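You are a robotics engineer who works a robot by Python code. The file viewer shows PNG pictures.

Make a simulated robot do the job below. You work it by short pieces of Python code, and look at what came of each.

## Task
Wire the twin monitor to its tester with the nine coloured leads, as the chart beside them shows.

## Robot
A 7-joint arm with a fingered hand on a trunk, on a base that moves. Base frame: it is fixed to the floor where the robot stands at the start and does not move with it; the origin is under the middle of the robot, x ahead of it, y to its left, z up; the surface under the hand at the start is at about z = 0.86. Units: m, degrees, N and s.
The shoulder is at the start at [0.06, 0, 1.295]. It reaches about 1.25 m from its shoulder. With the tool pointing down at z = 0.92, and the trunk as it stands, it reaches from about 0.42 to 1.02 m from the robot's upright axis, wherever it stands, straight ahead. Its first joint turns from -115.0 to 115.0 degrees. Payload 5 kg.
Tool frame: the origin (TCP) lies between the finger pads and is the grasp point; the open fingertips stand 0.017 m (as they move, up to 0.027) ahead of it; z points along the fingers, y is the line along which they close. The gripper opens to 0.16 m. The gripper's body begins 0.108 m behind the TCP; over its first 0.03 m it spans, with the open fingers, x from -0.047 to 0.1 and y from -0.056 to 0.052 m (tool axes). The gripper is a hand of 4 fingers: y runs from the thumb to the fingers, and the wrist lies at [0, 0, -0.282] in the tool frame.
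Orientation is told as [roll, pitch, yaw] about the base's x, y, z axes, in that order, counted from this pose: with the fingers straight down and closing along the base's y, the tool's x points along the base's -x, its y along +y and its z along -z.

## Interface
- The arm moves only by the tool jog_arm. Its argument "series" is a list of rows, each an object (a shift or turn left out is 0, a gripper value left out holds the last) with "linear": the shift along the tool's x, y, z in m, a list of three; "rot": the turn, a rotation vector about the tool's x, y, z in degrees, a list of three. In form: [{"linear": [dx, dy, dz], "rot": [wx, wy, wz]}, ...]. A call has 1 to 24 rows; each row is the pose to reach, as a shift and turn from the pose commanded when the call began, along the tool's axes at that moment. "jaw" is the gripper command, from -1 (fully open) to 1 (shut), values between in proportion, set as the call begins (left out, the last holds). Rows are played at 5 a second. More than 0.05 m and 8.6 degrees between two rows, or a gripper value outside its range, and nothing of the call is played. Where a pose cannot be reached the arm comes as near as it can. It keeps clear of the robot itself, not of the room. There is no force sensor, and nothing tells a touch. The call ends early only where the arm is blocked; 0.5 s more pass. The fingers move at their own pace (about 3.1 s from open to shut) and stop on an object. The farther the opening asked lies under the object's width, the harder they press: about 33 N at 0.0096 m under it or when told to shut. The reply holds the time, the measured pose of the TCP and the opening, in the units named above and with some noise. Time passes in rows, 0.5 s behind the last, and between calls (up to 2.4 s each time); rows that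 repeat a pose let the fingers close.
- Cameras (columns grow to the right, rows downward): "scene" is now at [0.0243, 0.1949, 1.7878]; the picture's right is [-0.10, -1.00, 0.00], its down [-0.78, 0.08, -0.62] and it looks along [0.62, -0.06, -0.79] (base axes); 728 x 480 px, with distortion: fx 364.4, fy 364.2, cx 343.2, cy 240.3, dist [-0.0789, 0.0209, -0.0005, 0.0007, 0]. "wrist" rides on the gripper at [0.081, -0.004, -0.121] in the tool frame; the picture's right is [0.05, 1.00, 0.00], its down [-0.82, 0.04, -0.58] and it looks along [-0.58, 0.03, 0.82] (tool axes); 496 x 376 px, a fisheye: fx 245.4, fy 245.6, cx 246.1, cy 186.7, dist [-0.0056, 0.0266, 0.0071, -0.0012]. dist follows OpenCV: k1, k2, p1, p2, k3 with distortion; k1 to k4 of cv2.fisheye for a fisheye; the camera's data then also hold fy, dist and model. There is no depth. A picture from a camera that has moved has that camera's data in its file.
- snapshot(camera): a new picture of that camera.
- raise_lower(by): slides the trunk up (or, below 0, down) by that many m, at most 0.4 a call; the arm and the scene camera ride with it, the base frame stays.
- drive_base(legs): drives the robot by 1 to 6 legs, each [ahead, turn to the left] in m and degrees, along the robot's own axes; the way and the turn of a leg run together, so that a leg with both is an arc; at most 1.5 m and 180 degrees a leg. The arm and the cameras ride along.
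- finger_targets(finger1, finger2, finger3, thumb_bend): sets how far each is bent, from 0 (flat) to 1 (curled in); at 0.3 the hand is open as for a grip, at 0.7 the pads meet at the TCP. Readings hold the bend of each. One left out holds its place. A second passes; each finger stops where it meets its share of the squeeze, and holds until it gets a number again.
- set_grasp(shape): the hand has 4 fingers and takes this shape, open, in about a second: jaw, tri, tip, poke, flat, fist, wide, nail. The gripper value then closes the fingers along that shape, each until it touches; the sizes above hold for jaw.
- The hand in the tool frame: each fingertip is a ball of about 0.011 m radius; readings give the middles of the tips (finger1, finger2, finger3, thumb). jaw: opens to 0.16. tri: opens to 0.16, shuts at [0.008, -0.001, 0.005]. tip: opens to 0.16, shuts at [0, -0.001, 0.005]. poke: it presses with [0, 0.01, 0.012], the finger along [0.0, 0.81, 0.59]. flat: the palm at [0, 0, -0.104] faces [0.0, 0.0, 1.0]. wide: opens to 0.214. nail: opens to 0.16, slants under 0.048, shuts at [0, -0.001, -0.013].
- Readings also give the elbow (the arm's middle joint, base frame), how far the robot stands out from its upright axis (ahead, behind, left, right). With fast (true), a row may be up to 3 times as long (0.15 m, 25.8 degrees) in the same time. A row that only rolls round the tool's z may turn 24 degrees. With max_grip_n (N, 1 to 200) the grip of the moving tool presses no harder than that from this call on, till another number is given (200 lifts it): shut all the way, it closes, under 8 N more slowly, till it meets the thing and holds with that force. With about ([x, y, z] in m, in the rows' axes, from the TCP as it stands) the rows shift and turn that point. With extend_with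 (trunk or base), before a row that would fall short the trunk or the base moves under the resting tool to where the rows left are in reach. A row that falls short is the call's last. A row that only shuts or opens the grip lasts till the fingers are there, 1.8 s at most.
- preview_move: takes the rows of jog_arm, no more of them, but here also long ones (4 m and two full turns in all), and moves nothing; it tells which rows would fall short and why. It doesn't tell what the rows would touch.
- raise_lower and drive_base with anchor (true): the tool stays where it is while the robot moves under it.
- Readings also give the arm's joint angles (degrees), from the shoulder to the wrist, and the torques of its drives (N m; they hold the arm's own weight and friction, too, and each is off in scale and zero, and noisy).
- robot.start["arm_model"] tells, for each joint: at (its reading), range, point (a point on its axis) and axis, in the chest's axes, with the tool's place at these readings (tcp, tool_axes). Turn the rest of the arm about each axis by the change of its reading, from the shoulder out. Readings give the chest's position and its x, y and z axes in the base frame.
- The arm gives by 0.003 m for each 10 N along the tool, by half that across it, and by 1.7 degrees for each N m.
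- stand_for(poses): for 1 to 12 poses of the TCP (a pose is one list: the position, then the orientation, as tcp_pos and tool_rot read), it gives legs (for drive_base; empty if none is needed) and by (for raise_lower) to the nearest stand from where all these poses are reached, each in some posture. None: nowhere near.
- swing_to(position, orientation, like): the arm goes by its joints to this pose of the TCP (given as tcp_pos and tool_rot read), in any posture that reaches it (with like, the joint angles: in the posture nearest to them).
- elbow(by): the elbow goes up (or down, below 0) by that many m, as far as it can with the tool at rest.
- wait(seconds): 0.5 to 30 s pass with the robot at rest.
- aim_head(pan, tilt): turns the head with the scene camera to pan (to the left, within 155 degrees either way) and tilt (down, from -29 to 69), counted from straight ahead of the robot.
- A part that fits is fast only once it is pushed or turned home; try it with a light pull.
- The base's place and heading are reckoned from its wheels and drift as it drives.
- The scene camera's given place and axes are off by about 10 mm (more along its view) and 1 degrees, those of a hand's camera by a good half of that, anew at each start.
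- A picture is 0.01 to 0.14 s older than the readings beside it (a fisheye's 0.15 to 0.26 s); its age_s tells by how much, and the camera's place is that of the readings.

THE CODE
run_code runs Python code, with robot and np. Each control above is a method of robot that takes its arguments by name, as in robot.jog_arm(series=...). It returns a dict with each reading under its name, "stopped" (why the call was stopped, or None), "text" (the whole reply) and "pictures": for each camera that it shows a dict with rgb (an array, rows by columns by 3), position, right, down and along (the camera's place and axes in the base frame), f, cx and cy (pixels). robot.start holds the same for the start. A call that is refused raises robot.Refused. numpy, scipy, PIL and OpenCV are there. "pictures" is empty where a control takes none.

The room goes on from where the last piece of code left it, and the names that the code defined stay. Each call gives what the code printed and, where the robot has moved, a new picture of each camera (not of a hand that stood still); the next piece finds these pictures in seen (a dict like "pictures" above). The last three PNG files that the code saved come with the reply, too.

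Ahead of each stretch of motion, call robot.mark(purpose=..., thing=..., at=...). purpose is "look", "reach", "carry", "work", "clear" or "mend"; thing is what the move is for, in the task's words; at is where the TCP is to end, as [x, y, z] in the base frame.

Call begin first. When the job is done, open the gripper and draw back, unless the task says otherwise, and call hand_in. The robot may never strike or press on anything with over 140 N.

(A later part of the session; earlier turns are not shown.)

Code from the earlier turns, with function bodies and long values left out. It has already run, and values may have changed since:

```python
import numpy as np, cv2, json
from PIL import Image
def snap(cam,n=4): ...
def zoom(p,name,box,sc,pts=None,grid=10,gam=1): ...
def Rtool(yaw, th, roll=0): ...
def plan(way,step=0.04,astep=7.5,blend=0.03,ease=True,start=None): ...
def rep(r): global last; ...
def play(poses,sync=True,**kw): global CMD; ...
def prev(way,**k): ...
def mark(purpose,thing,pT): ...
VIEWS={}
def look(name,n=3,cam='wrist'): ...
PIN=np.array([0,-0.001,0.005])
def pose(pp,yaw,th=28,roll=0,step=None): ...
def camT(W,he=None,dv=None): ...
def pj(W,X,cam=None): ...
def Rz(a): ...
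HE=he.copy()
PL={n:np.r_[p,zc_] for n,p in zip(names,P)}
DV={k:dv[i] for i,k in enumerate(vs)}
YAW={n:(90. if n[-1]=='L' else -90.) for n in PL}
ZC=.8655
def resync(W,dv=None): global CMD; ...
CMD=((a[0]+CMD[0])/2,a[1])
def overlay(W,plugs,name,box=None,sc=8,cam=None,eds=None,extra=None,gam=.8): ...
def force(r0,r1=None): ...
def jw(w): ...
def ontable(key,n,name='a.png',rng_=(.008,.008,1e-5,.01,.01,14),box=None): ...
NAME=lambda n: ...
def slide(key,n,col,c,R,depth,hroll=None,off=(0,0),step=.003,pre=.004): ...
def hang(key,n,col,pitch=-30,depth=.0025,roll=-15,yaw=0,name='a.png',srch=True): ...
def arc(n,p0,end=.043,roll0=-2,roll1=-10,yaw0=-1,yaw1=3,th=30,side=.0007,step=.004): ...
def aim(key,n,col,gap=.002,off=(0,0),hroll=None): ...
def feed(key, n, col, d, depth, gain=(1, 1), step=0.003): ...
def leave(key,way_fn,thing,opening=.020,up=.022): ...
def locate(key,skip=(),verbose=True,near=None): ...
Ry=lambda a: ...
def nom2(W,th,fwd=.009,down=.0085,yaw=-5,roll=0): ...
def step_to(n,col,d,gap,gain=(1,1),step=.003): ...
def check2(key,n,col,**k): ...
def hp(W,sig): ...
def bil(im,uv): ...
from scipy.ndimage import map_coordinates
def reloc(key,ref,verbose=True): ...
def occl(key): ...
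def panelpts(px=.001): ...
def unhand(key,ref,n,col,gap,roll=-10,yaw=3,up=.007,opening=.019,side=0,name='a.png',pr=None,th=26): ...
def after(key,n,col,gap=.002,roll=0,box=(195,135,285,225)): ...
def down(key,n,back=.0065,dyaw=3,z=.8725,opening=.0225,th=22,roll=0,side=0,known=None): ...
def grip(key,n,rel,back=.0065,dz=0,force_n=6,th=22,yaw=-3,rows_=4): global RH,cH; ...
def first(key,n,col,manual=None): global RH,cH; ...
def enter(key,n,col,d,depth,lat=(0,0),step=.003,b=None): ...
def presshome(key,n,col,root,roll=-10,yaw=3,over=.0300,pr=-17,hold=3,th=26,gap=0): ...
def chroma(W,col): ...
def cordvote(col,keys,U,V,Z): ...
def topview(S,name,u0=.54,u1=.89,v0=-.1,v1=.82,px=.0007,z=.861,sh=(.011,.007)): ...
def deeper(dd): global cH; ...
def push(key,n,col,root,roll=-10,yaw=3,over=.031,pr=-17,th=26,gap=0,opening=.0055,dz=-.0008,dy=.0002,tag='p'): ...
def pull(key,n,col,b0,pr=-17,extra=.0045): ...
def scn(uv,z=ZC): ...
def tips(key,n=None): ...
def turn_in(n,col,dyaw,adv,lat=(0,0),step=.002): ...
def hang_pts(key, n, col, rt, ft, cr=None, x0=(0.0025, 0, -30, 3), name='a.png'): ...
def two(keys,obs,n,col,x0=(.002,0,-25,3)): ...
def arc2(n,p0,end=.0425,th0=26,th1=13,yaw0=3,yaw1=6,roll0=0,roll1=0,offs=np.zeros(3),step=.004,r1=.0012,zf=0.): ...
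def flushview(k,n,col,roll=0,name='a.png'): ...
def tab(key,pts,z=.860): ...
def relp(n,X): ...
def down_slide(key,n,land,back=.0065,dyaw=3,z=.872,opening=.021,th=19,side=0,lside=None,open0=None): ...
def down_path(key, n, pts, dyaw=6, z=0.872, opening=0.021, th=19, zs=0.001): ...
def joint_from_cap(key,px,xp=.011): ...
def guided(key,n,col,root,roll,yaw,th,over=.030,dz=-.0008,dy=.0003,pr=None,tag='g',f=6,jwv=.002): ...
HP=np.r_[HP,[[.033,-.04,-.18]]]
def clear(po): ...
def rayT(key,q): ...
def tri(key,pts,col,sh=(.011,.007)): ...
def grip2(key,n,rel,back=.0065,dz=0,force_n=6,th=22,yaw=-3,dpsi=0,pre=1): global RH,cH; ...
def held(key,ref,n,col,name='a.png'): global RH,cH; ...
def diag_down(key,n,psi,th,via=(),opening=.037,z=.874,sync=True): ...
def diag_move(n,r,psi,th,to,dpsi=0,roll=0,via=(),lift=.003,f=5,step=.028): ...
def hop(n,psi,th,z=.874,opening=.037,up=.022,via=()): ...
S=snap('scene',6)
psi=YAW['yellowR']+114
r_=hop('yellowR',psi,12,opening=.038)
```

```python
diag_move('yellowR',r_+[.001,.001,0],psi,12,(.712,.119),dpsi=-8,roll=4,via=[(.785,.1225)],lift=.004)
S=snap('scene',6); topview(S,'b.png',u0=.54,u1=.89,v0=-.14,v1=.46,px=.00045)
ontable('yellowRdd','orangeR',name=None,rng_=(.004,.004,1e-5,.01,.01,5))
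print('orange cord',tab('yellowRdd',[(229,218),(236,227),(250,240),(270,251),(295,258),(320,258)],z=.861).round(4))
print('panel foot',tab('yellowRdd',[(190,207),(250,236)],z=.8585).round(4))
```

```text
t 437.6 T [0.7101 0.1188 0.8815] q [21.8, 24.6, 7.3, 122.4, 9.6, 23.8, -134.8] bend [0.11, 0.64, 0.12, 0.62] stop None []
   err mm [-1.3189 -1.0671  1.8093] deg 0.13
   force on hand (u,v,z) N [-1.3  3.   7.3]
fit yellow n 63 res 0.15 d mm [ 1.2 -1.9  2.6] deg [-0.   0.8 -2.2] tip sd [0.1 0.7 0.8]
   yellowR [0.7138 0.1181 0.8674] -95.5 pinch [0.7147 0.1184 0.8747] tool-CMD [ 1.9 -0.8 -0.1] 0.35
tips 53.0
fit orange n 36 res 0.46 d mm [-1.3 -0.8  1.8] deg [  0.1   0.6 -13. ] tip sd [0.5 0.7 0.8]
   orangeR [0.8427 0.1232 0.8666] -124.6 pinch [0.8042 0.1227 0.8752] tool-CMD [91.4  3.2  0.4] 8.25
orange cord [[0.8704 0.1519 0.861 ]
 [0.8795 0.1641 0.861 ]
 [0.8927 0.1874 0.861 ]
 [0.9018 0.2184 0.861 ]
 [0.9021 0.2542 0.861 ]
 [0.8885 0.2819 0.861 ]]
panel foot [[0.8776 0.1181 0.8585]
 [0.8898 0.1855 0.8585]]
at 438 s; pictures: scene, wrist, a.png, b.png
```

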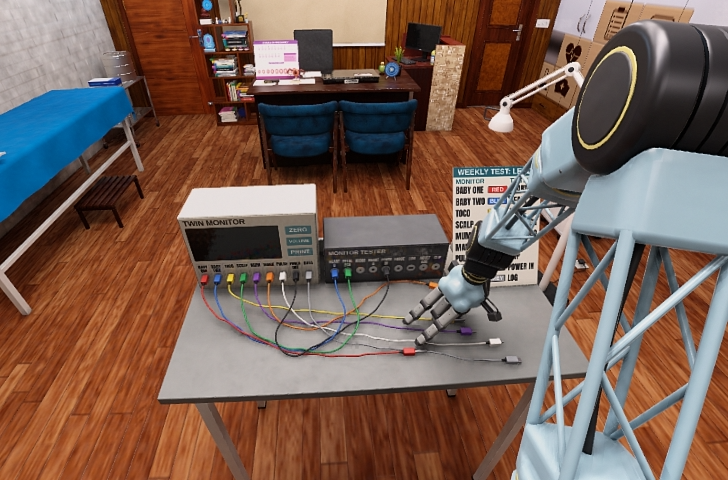

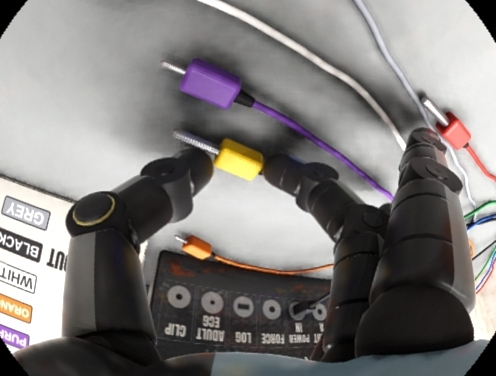

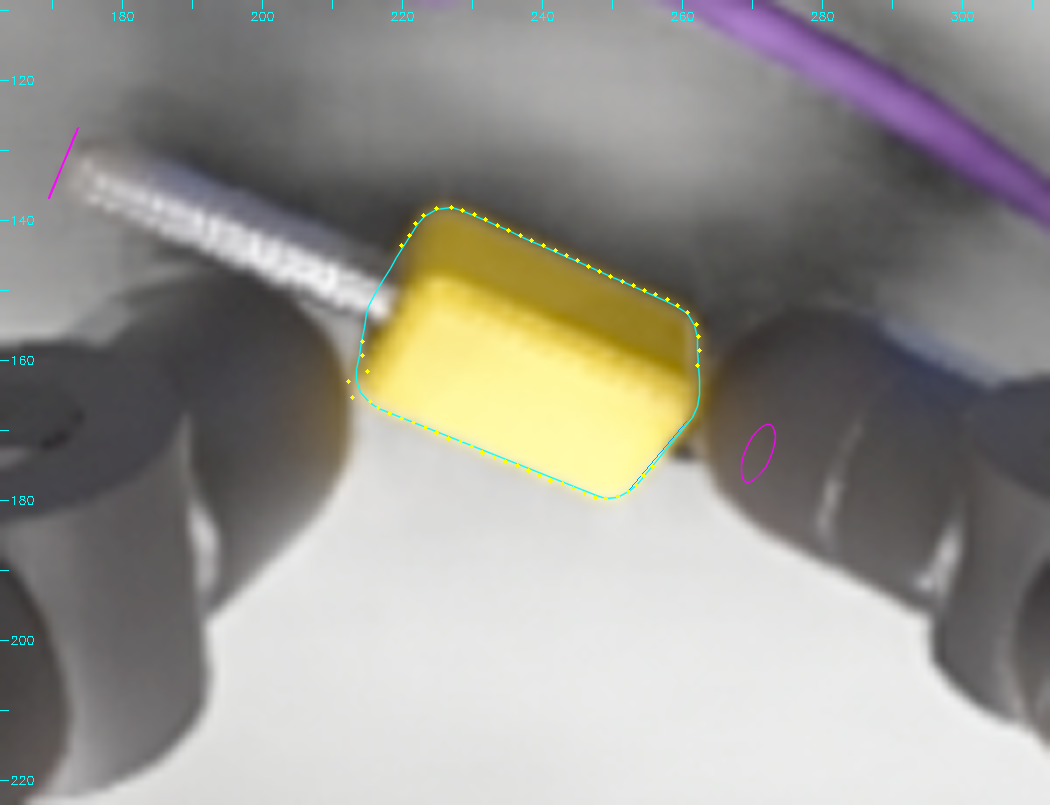

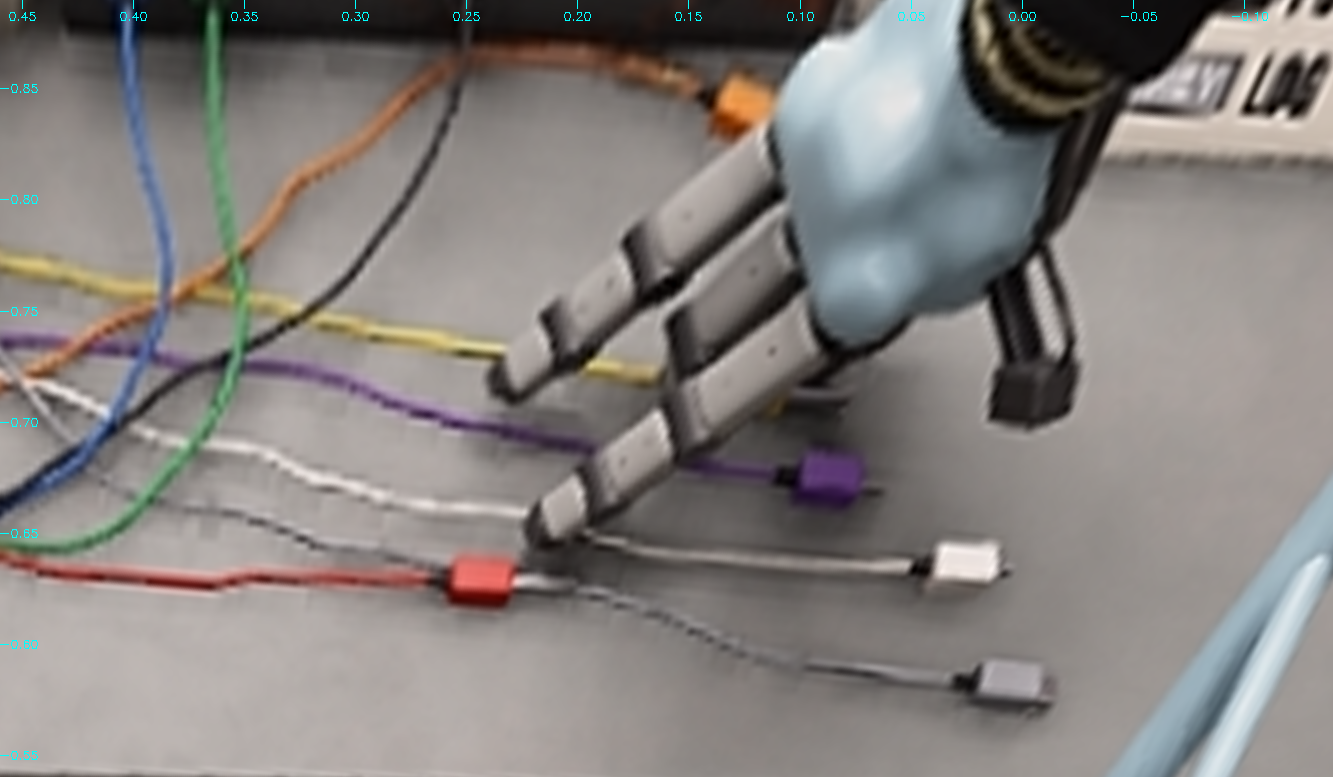

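```python
k1,k2='yellowRdd','yellowRdm'
ontable(k2,'orangeR',name='a.png',rng_=(.006,.006,1e-5,.01,.01,10),box=(165,222,345,300))
def tri2(ka,pts,kb,ch):
    Wb=VIEWS[kb]; im=cv2.GaussianBlur(Wb['rgb'].astype(float),(0,0),.6); cb=camT(Wb,HE,DV[kb]); sc=ch(im)
    for q in pts:
        o,d=rayT(ka,q); zs=np.arange(.855,.90,.0005); X=o+(o[2]-zs)[:,None]*d; uv=pj(Wb,X,cb); v=map_coordinates(sc,[uv[:,1],uv[:,0]],order=1); i=v.argmax(); print(q,X[i].round(4),round(v[i]))
tri2(k1,[(229,218),(236,227),(250,240),(270,251),(295,258),(320,258)],k2,lambda im:im[...,0]-im[...,2])
zoom(VIEWS[k1],'b.png',(170,150,350,290),6,gam=.7)
```

```text
fit orange n 43 res 0.17 d mm [ 0.9 -0.1  0.7] deg [ 0.9 -0.   6.9] tip sd [0.7 1.1 0.7]
   orangeR [0.8397 0.1235 0.8656] -117.7 pinch [0.7147 0.1184 0.8747] tool-CMD [ 1.9 -0.8 -0.1] 0.35
(229, 218) [0.8781 0.1558 0.855 ] 79
(236, 227) [0.8877 0.1685 0.855 ] 21
(250, 240) [0.9016 0.193  0.855 ] 9
(270, 251) [0.8423 0.1725 0.8995] 2
(295, 258) [0.9083 0.2601 0.857 ] 1
(320, 258) [0.8325 0.215  0.9   ] 17
at 438 s; pictures: a.png, b.png
```

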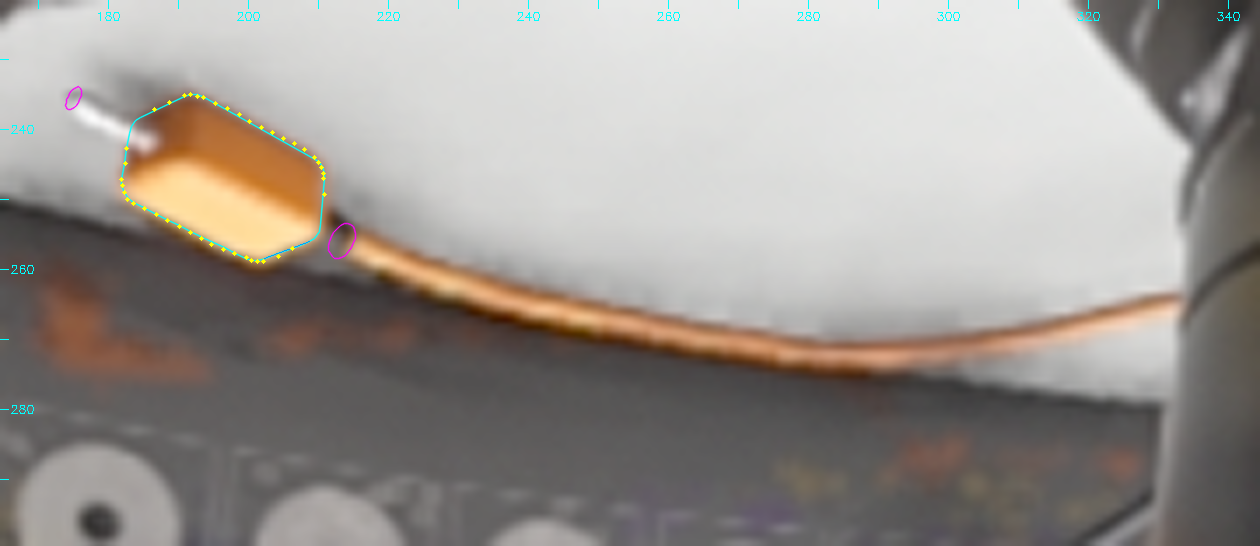

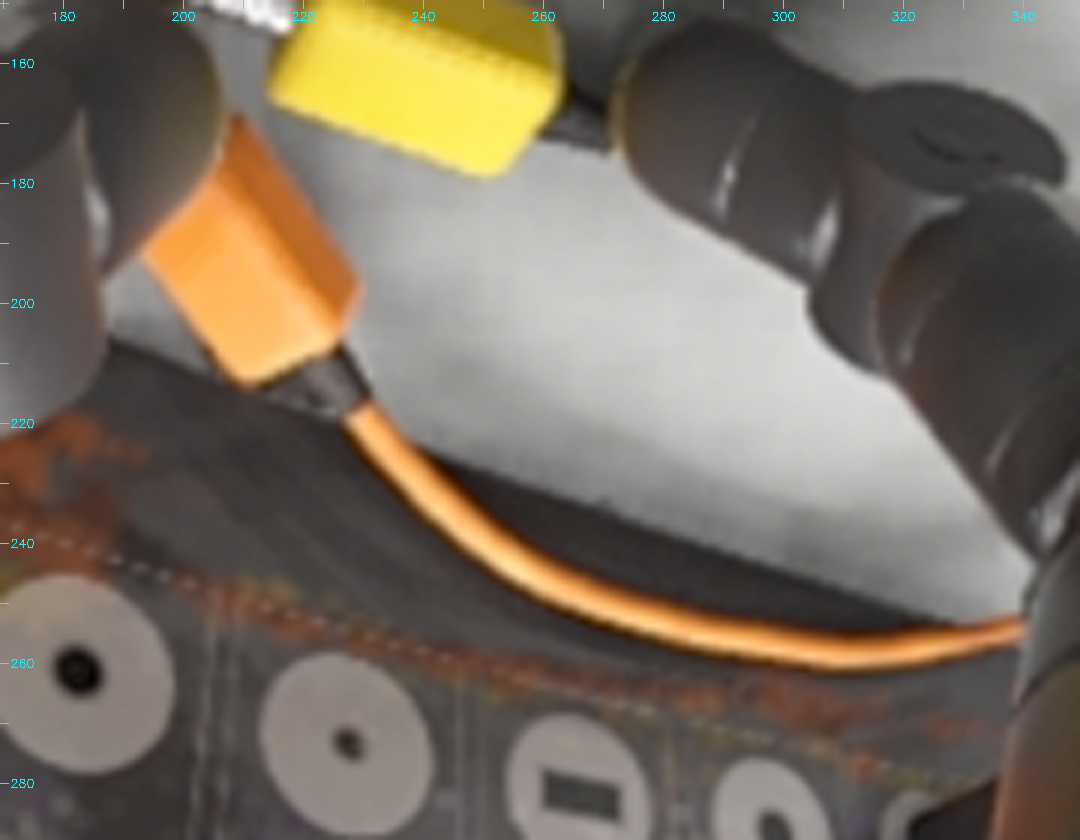

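```python
print('cord',tab('yellowRdm',[(215,256),(235,264),(260,269),(285,272),(310,269)],z=.861).round(4))
def at_thumb(X,psi,th,roll,opening,step=None):
    R=Rtool(psi,th,roll); t=np.array([0,-(opening/2+.0125),.0045]); p=np.array(X)-R@t
    return (p,R) if step is None else (p,R,step)
way=[(CMD[0]+[0,0,.016],CMD[1],.008),at_thumb([.80,.135,.912],14,22,8,.03,step=.03),at_thumb([.848,.141,.903],10,28,10,.018,step=.02),at_thumb([.856,.141,.890],10,28,10,.018,step=.008)]
clear(plan(way)); prev(way)
Xs=way[-1][0]+HP@way[-1][1].T; print(Xs[[0,1,6,9]].round(3))
```

```text
cord [[0.8592 0.1488 0.861 ]
 [0.8694 0.1765 0.861 ]
 [0.871  0.2098 0.861 ]
 [0.8684 0.244  0.861 ]
 [0.8498 0.2702 0.861 ]]
panel clearance mm [102 103 100  86  67  68  47  29  14   6   3   2] 
lowest [0.865 0.871 0.879 0.886 0.893 0.898 0.899 0.895 0.891 0.886 0.88  0.878]
12 rows
every row is in reach
fingertips at the last pose, as now bent (base frame): [[0.838, -0.105, 0.908], [0.845, -0.198, 0.898], [0.888, -0.126, 0.934], [0.83, -0.248, 0.891]]
[[0.796 0.275 0.918]
 [0.849 0.28  0.946]
 [0.84  0.085 0.93 ]
 [0.85  0.182 0.896]]
at 438 s; pictures: scene, wrist
```

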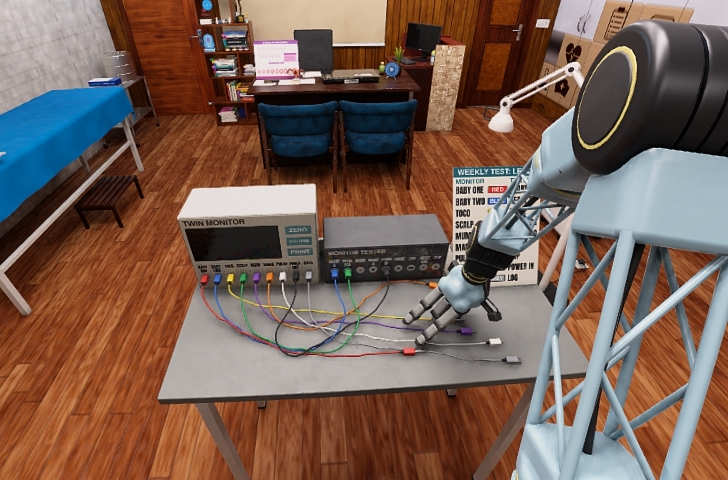

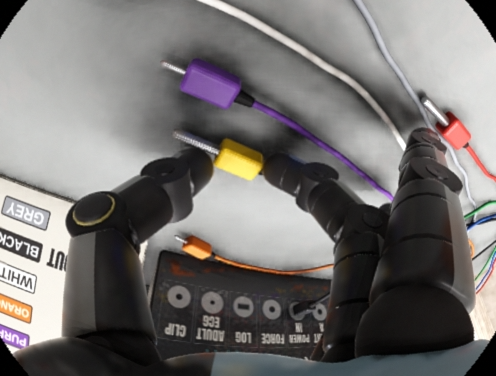

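```python
OP=.037
way=[(CMD[0]+[0,0,.016],CMD[1],.008),at_thumb([.80,.132,.912],14,22,8,OP,step=.03),at_thumb([.846,.139,.903],10,28,10,OP,step=.02),at_thumb([.854,.139,.891],10,28,10,OP,step=.008)]
mark('reach','orange lead, tester plug',way[-1][0]); play([CMD]+plan(way),sync=False,jaw=jw(OP),max_grip_n=30)
look('o1r',n=6); locate('o1r'); ontable('o1r','orangeR',name=None,rng_=(.004,.004,1e-5,.01,.01,6)); X=tips('o1r','T7')
W=VIEWS['o1r']; cam=camT(W,HE,DV['o1r']); c=PL['orangeR']; overlay(W,[('orange',c,Rz(YAW['orangeR']))],'a.png',(120,90,330,260),5,cam,[],extra=(cam,['T6','T7','T8']),gam=.6)
```

```text
t 441.4 T [0.846  0.1679 0.9026] q [31.4, 32.0, 22.2, 113.3, 30.0, 16.2, -139.8] bend [0.02, 0.61, 0.01, 0.61] stop None []
   err mm [-0.6972 -0.1346  2.304 ] deg 0.47
locate ['T2', 'T3', 'T6', 'T7'] dv [-1.2 -1.3 -1.  -3.9  4.1  2. ] res px 0.1
fit orange n 66 res 0.1 d mm [ 0.7 -0.5  0.5] deg [-0.2  0.1 -0.2] tip sd [0.1 0.6 0.6]
   orangeR [0.837  0.1228 0.8654] -116.1 pinch [0.8475 0.1679 0.8969] tool-CMD [-1.6 -0.3  1.1] 0.53
tips T [[0.7902, 0.2828, 0.9222], [0.8419, 0.1971, 0.901], [0.8428, 0.2873, 0.9494], [0.8531, 0.1387, 0.8924]] hand ypr [ 18.  -56.6  -4.7]
ball surface to panel mm [69.4 16.9 16.9  5.2]
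at 441 s; pictures: scene, wrist, a.png
```

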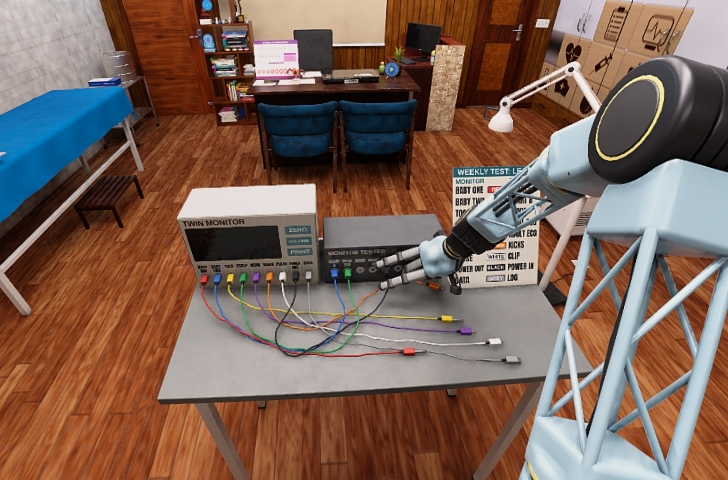

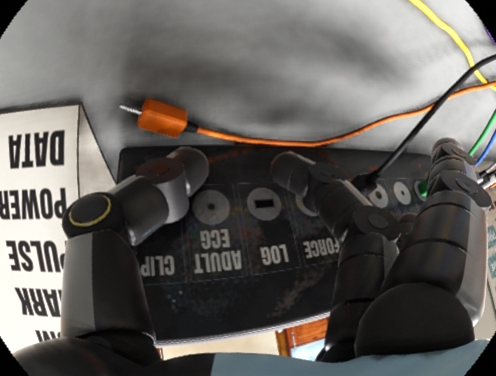

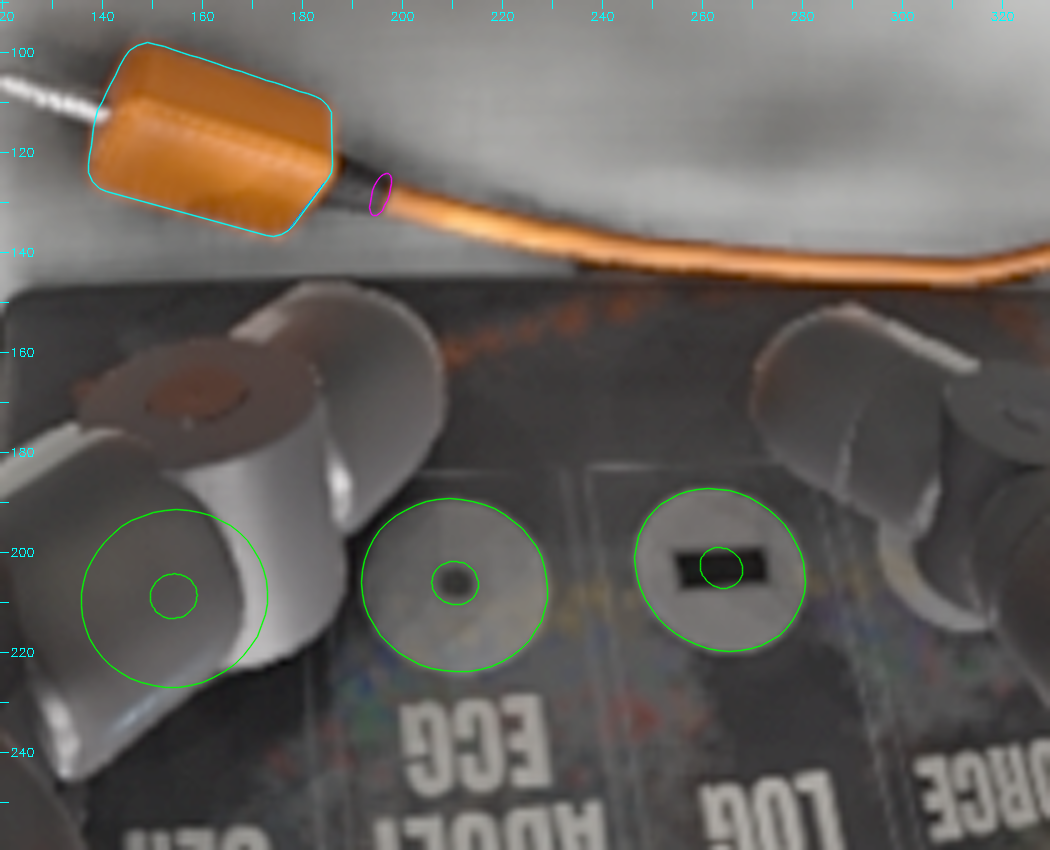

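```python
dl=np.array([.8568,.1385,.8752])-X[3]; p0,R_=CMD; b0=last
way=[(p0+dl*[.9,.9,.4],R_,.006),(p0+dl,R_,.005)]
po=plan(way,ease=False)
e=p0+dl+[-.083,.008,0]
po+=plan([(p0+dl+[-.008,0,0],R_,.005),(e,R_,.016)],start=po[-1],ease=False)+[(e,R_)]
mark('carry','orange lead, tester plug',e); play(po,sync=False); force(b0)
look('o2r',n=6); DV['o2r']=np.zeros(6); tips('o2r')
S=snap('scene',6); topview(S,'b.png',u0=.54,u1=.89,v0=-.14,v1=.46,px=.00045); zoom(VIEWS['o2r'],'a.png',(90,60,330,260),5,gam=.7)
```

```text
t 444.9 T [0.7661 0.1736 0.8863] q [35.5, 27.9, 24.1, 125.1, 52.9, 11.4, -164.5] bend [0.02, 0.61, 0.01, 0.6] stop None []
   err mm [-1.3636 -2.2368  3.2513] deg 0.65
   force on hand (u,v,z) N [ 4.1 -0.4  3.9]
tips T [[0.7132, 0.2886, 0.9054], [0.7653, 0.203, 0.8845], [0.7656, 0.2933, 0.9329], [0.7766, 0.1446, 0.8759]] hand ypr [ 18.  -56.9  -4.6]
at 445 s; pictures: scene, wrist, b.png, a.png
```

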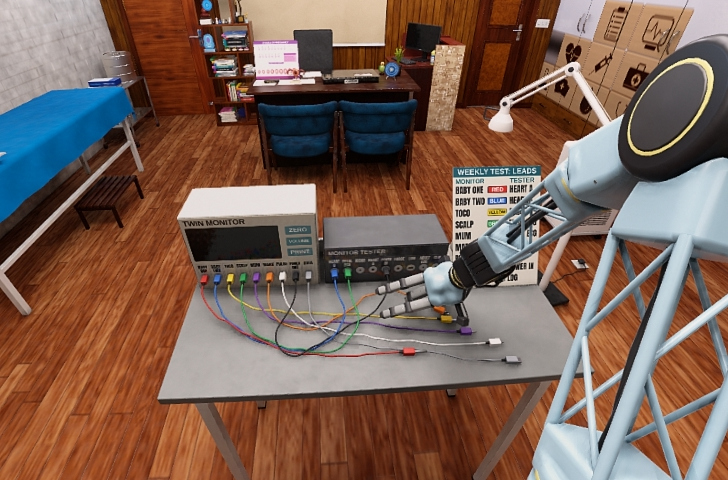

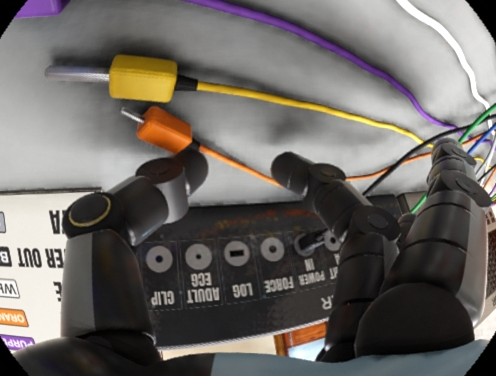

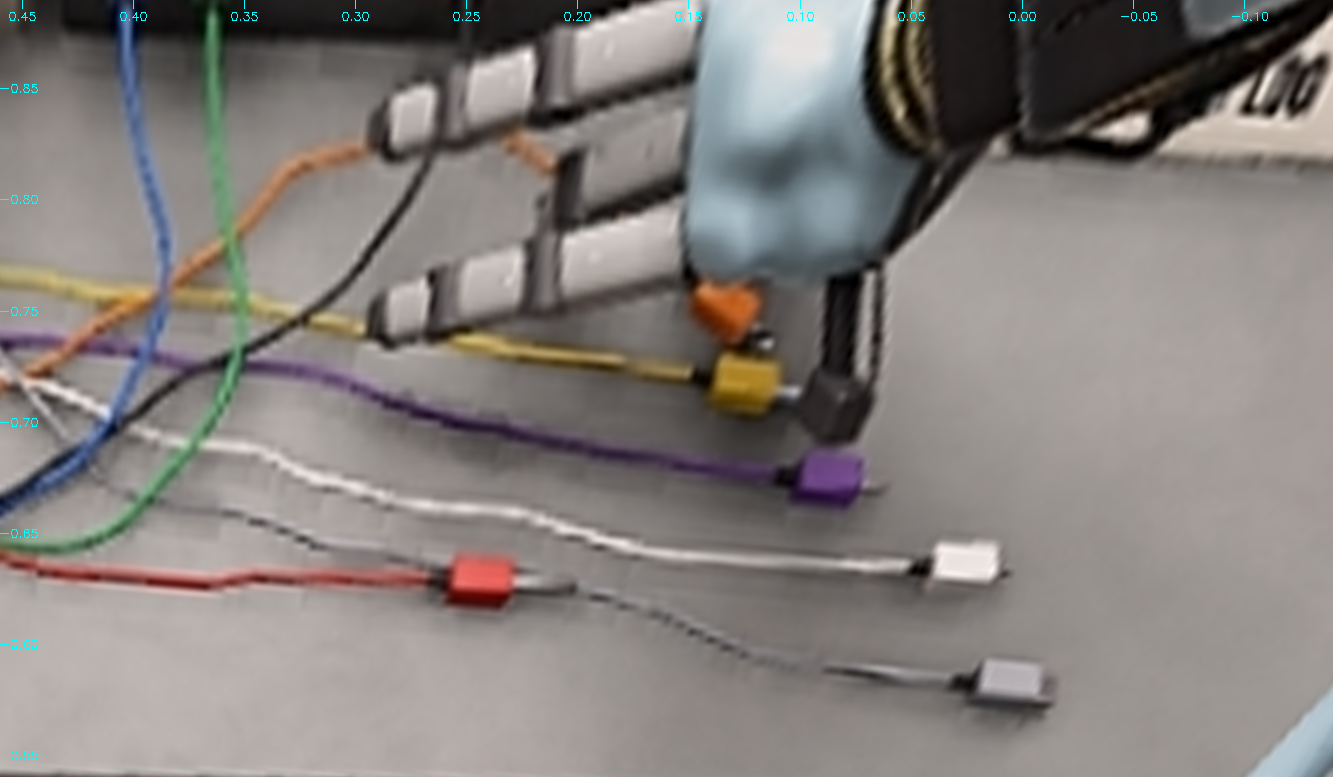

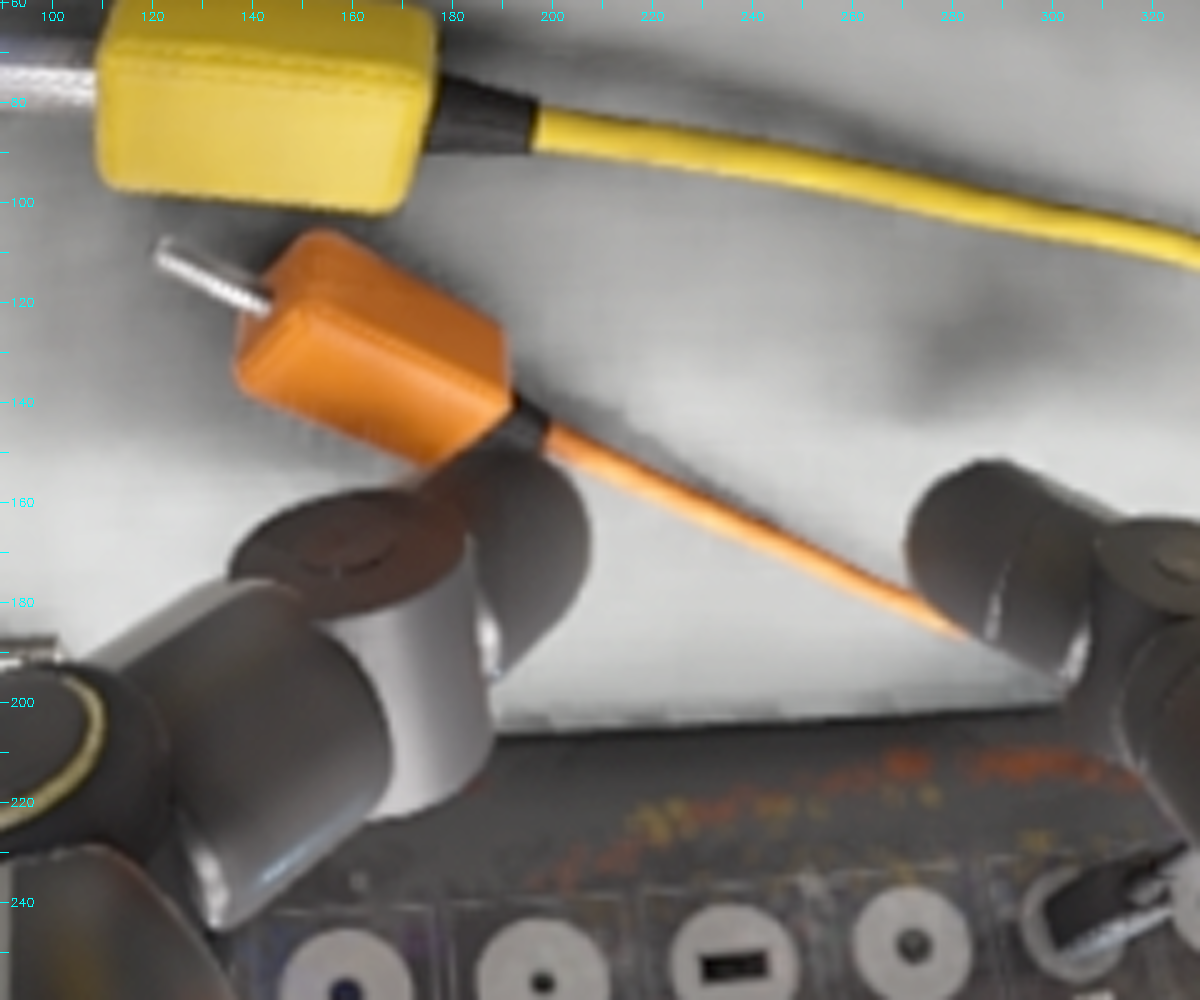

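```python
PL['orangeR']=np.array([.749,.130,ZC]); YAW['orangeR']=-128.
c,R=ontable('o2r','orangeR',rng_=(.008,.008,1e-5,.01,.01,14)); ontable('o2r','yellowR',name=None,rng_=(.004,.004,1e-5,.01,.01,5))
g=np.r_[PL['orangeR'][:2],.8745]; psi=YAW['orangeR']+117
for pe in(75,90,100):
    prev([(CMD[0]+[.002,0,.02],CMD[1]),pose(g+[0,0,.02],psi,2,0),pose(g,psi,2,0),pose([.775,.12,.878],pe,2,0)])
```

```text
fit orange n 67 res 0.2 d mm [ 0.5 -0.8  1.2] deg [ 0.5  0.3 -1.4] tip sd [0.2 0.6 0.5]
   orangeR [0.7519 0.1312 0.8661] -129.1 pinch [0.7709 0.1738 0.8804] tool-CMD [ 1.1 -2.2  1.8] 0.71
fit yellow n 83 res 0.09 d mm [-0.2 -1.8  2.7] deg [-0.2 -0.1 -2.1] tip sd [0.  0.5 0.6]
   yellowR [0.7149 0.1232 0.8675] -100.4 pinch [0.7709 0.1738 0.8804] tool-CMD [ 1.1 -2.2  1.8] 0.71
19 rows
every row is in reach
fingertips at the last pose, as now bent (base frame): [[0.634, -0.167, 0.898], [0.727, -0.206, 0.878], [0.673, -0.122, 0.9], [0.773, -0.245, 0.881]]
21 rows
every row is in reach
fingertips at the last pose, as now bent (base frame): [[0.623, -0.2, 0.898], [0.723, -0.213, 0.878], [0.649, -0.145, 0.9], [0.777, -0.239, 0.88]]
23 rows
would fall short: row 22, 23 (row 22: the arm would meet the robot's body; short by 0.002 m and 8.0 degrees; another posture of the arm reaches the last pose; with extend_with the robot looks for a place from which the rows are in reach)
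fingertips at the last pose, as now bent (base frame): [[0.621, -0.222, 0.898], [0.721, -0.218, 0.878], [0.636, -0.164, 0.9], [0.779, -0.234, 0.88]]
at 445 s; pictures: scene, wrist, a.png
```

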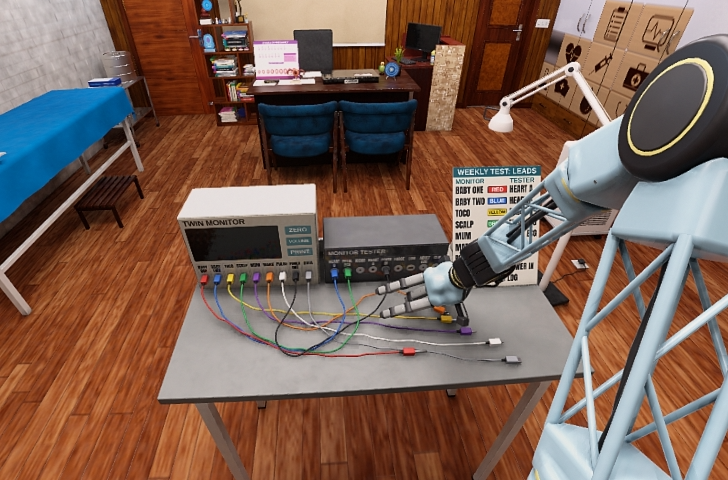

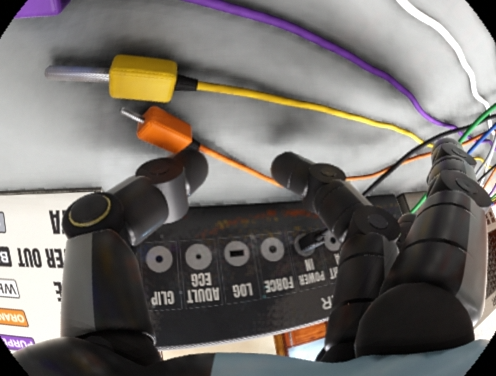

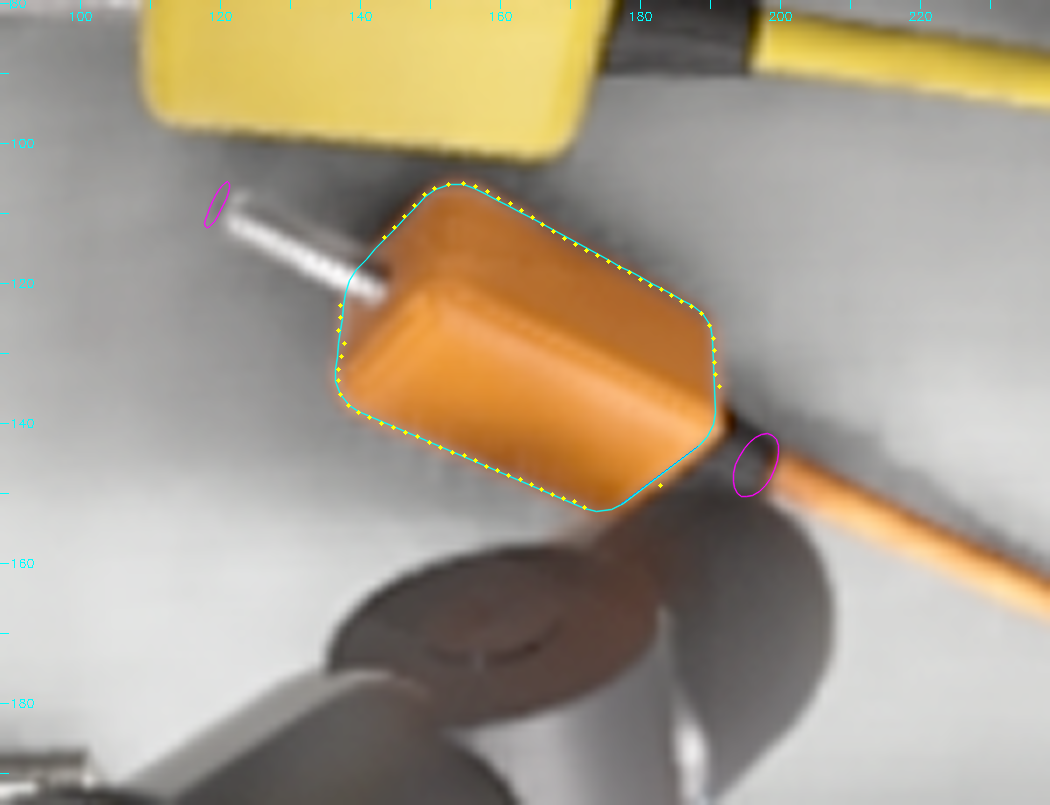

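```python
resync(VIEWS['o2r'],DV['o2r']); psi=YAW['orangeR']+118
r_=hop('orangeR',psi,2,opening=.038,up=.02)
```

```text
t 448.2 T [0.748  0.1344 0.878 ] q [-1.0, 30.6, -13.9, 111.6, 11.9, 37.2, -98.5] bend [0.02, 0.6, 0.01, 0.6] stop None []
   err mm [-3.9317  2.2019 -0.997 ] deg 0.66
   force on hand (u,v,z) N [-1.4  2.4 -5.8]
fit orange n 67 res 0.19 d mm [ 0.8 -1.   1.6] deg [-0.3 -0.1 -5. ] tip sd [0.1 0.4 0.6]
   orangeR [0.7506 0.1313 0.8665] -137.9 pinch [0.7503 0.1334 0.8728] tool-CMD [-1.6  2.2 -1.2] 0.62
   plug from pinch in hand axes [ 0.6 -2.  -6.3]
at 448 s; pictures: scene, wrist, a.png
```

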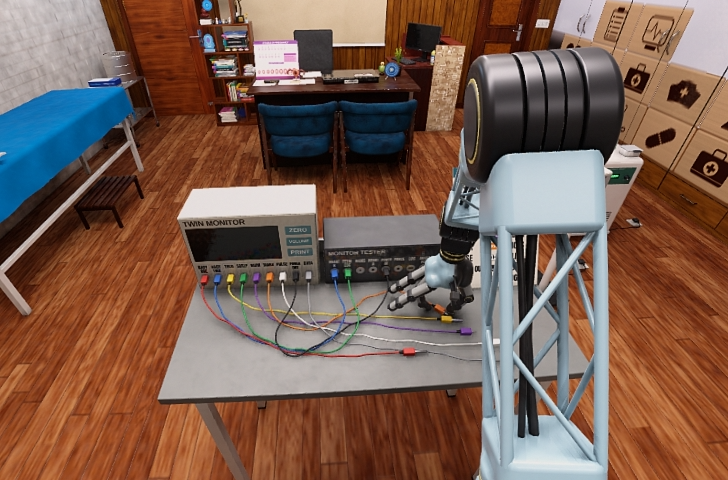

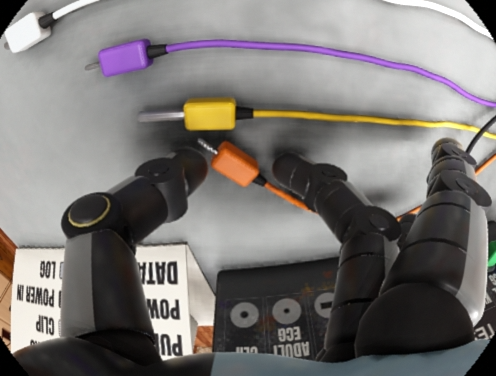

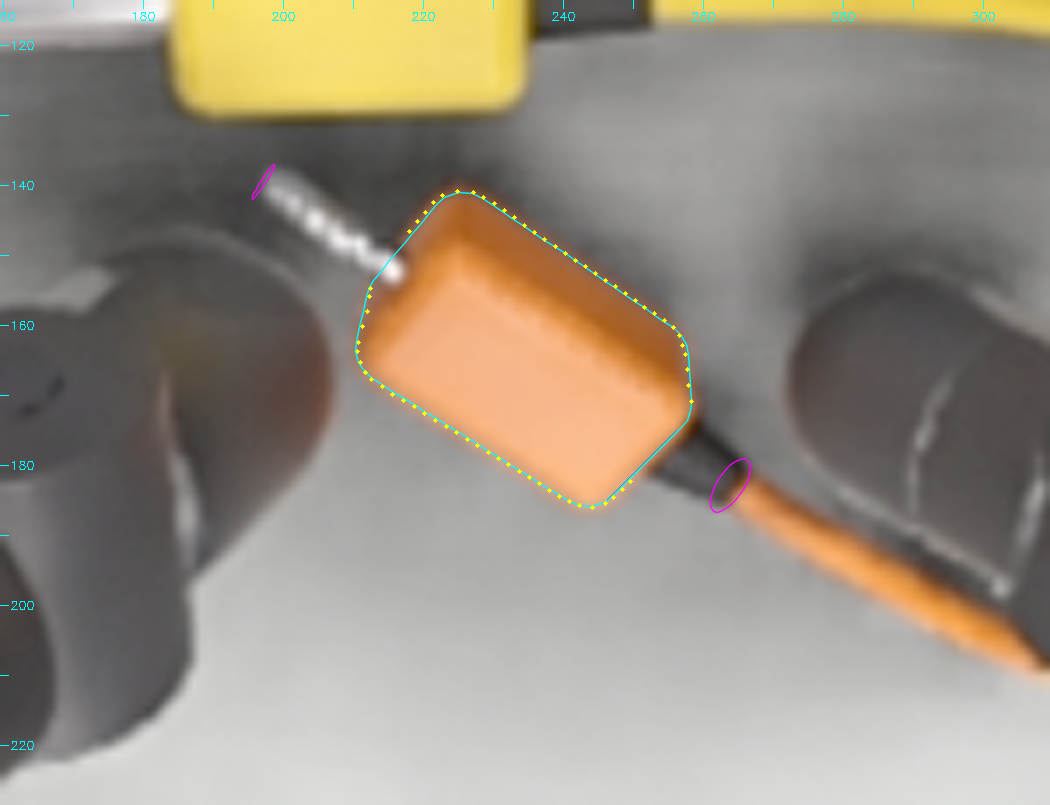

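```python
pin=CMD[0]+CMD[1]@PIN; p0=pin+[r_[0]+.0008,r_[1],0]; off=p0-np.r_[PL['orangeR'][:2],p0[2]]; z=pin[2]; b=last; print(p0,off)
w0=pose(p0,-19,2,0)
way=[pose(p0+[.003,0,.005],-17,2,1,step=.005),pose(np.r_[.765,.113,z+.007]+off,20,2,4),pose(np.r_[.766,.096,z+.007]+off,60,2,5),pose(np.r_[.763,.104,z+.006]+off,88,2,5),pose(np.r_[.763,.104,z+.003]+off,89,2,5,step=.004)]
clear(plan(way,start=w0,astep=8.2)); prev([w0]+way)
mark('carry','orange lead, tester plug',way[-1][0]); play([w0,w0]+plan(way,start=w0,astep=8.2),sync=False,jaw=jw(.016),max_grip_n=4.5); force(b)
k='o3r'; look(k); DV[k]=np.zeros(6); PL['orangeR']=np.array([.763,.104,ZC]); YAW['orangeR']=-30.; ontable(k,'orangeR',rng_=(.006,.006,1e-5,.01,.01,12)); tips(k)
S=snap('scene',6); topview(S,'b.png',u0=.54,u1=.89,v0=-.14,v1=.46,px=.00045)
```

```text
[0.7529 0.1291 0.874 ] [ 0.0024 -0.0022  0.    ]
panel clearance mm [37 40 50 46 37 29 22 16 19 11  4 -1 -5 24 23 23 23] 
lowest [0.863 0.866 0.868 0.868 0.868 0.868 0.868 0.868 0.868 0.868 0.868 0.868 0.868 0.868 0.867 0.865 0.864]
19 rows
every row is in reach
fingertips at the last pose, as now bent (base frame): [[0.609, -0.206, 0.906], [0.705, -0.221, 0.878], [0.636, -0.153, 0.909], [0.761, -0.249, 0.875]]
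t 452.4 T [0.7635 0.1028 0.8825] q [35.3, 37.7, 29.7, 102.7, -20.9, 50.9, -172.6] bend [0.2, 0.64, 0.2, 0.63] stop None []
   err mm [-1.3062  1.1819  0.4349] deg 1.74
   force on hand (u,v,z) N [ 1.2 -3.4 -6.1]
fit orange n 64 res 0.5 d mm [ 2.  -2.7  5.1] deg [-1.9  1.9  2.6] tip sd [0.2 0.4 0.7]
   orangeR [0.7638 0.1031 0.87  ] -33.4 pinch [0.7649 0.1032 0.8779] tool-CMD [-0.5  1.4  0.9] 1.93
tips T [[0.6602, 0.0783, 0.8902], [0.7394, 0.1046, 0.8792], [0.663, 0.1379, 0.8927], [0.7929, 0.1015, 0.8763]] hand ypr [  6.  -32.   83.9]
at 452 s; pictures: scene, wrist, a.png, b.png
```

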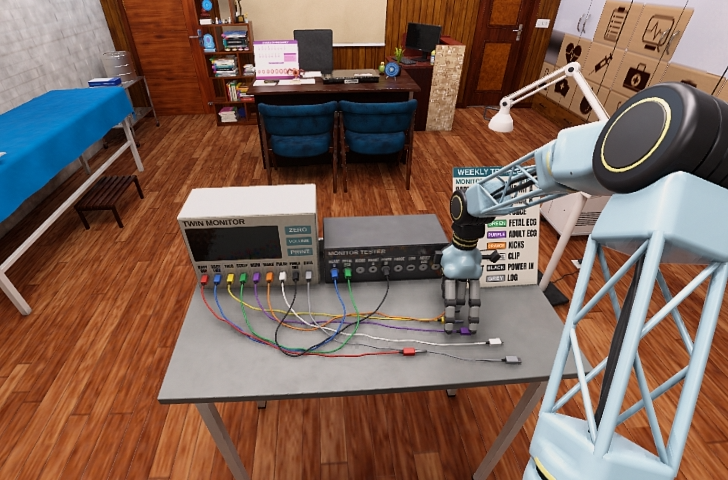

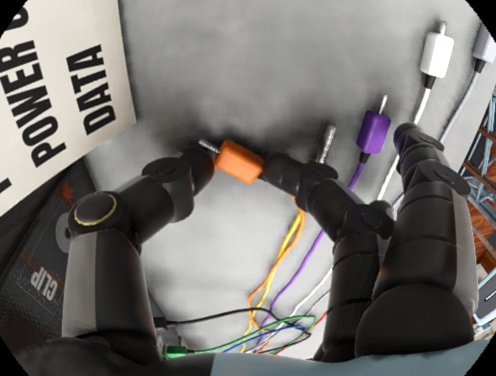

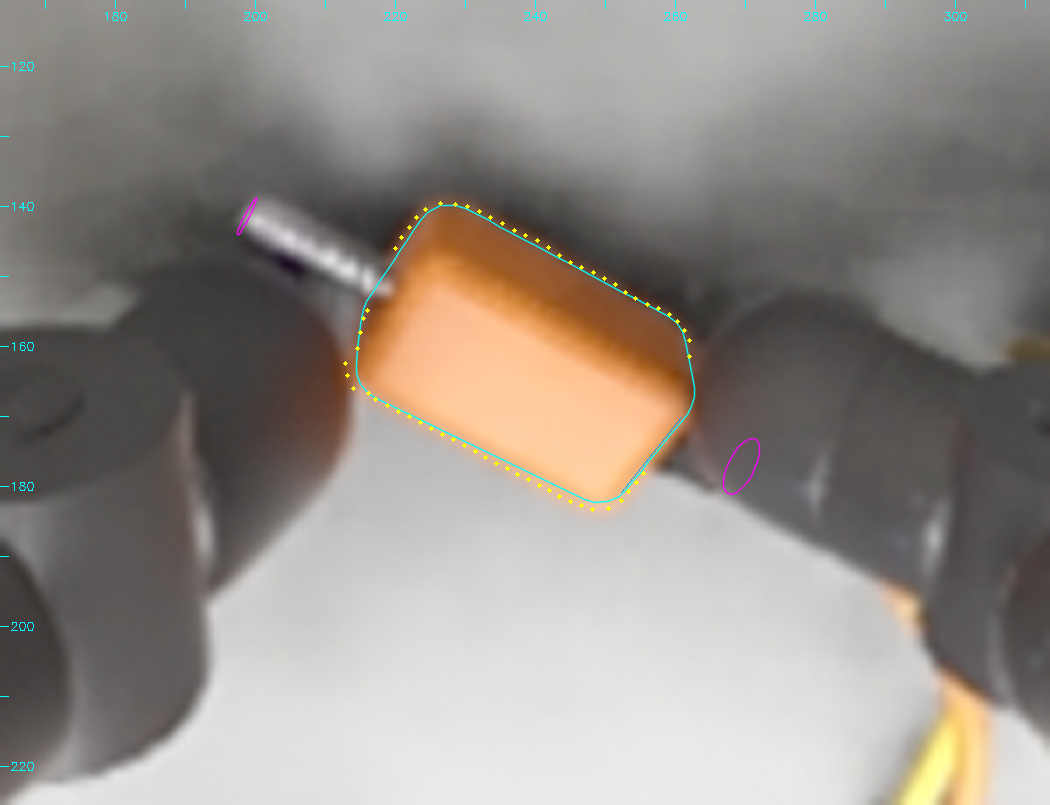

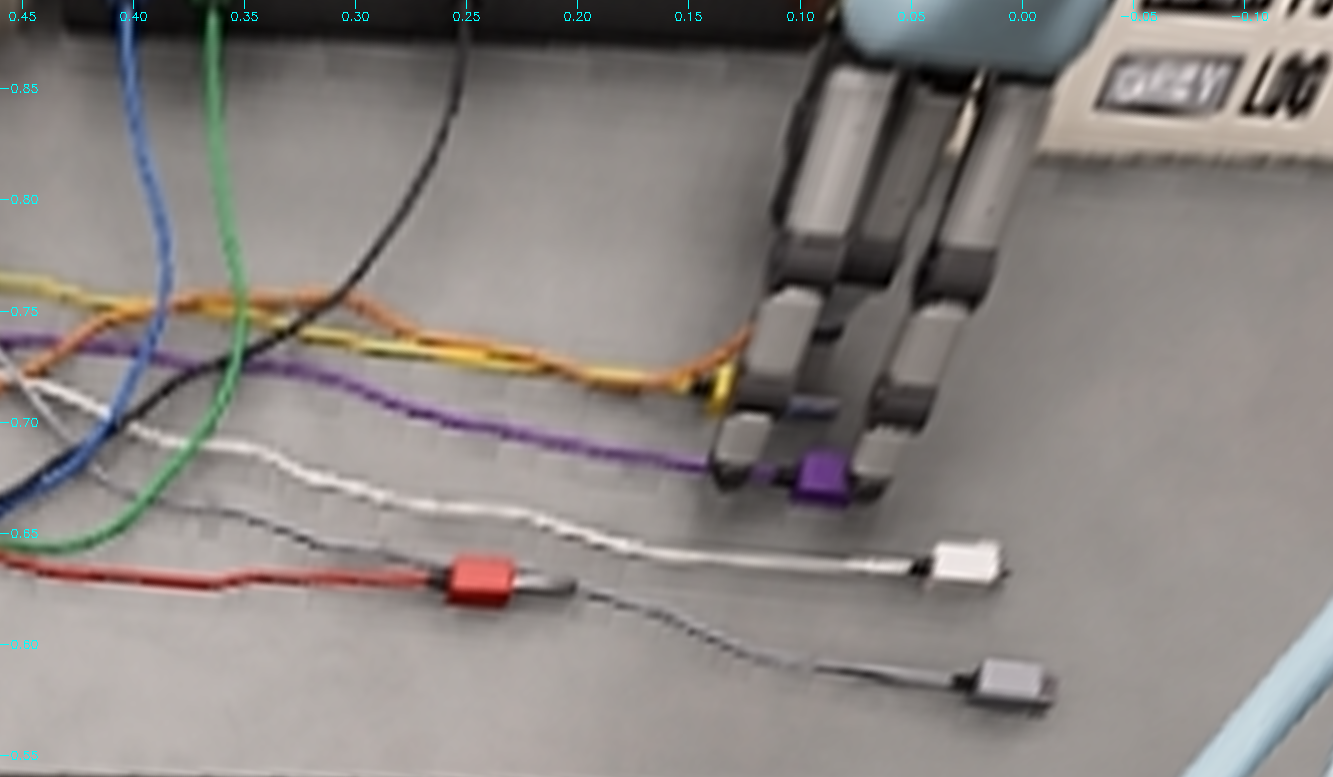

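```python
import types
names=[k for k,v in globals().items() if isinstance(v,types.FunctionType) and v.__module__ in (None,'__main__',__name__)]
S=snap('scene',4); topview(S,'b.png',u0=.54,u1=.89,v0=-.1,v1=.5,px=.0005)
W=look('o3s'); zoom(W,'a.png',(0,0,496,376),2,gam=.7,grid=20)
Image.fromarray(S['rgb']).resize((1456,960),Image.BICUBIC).save('c.png')
print(last['fingertips'],last['bend'])
```

```text
[[0.03, 0.103, 0.0009], [-0.0001, 0.0245, 0.006], [-0.0297, 0.1034, 0.0006], [0.0002, -0.0291, 0.0041]] [0.2, 0.64, 0.2, 0.63]
at 452 s; pictures: b.png, a.png, c.png
```

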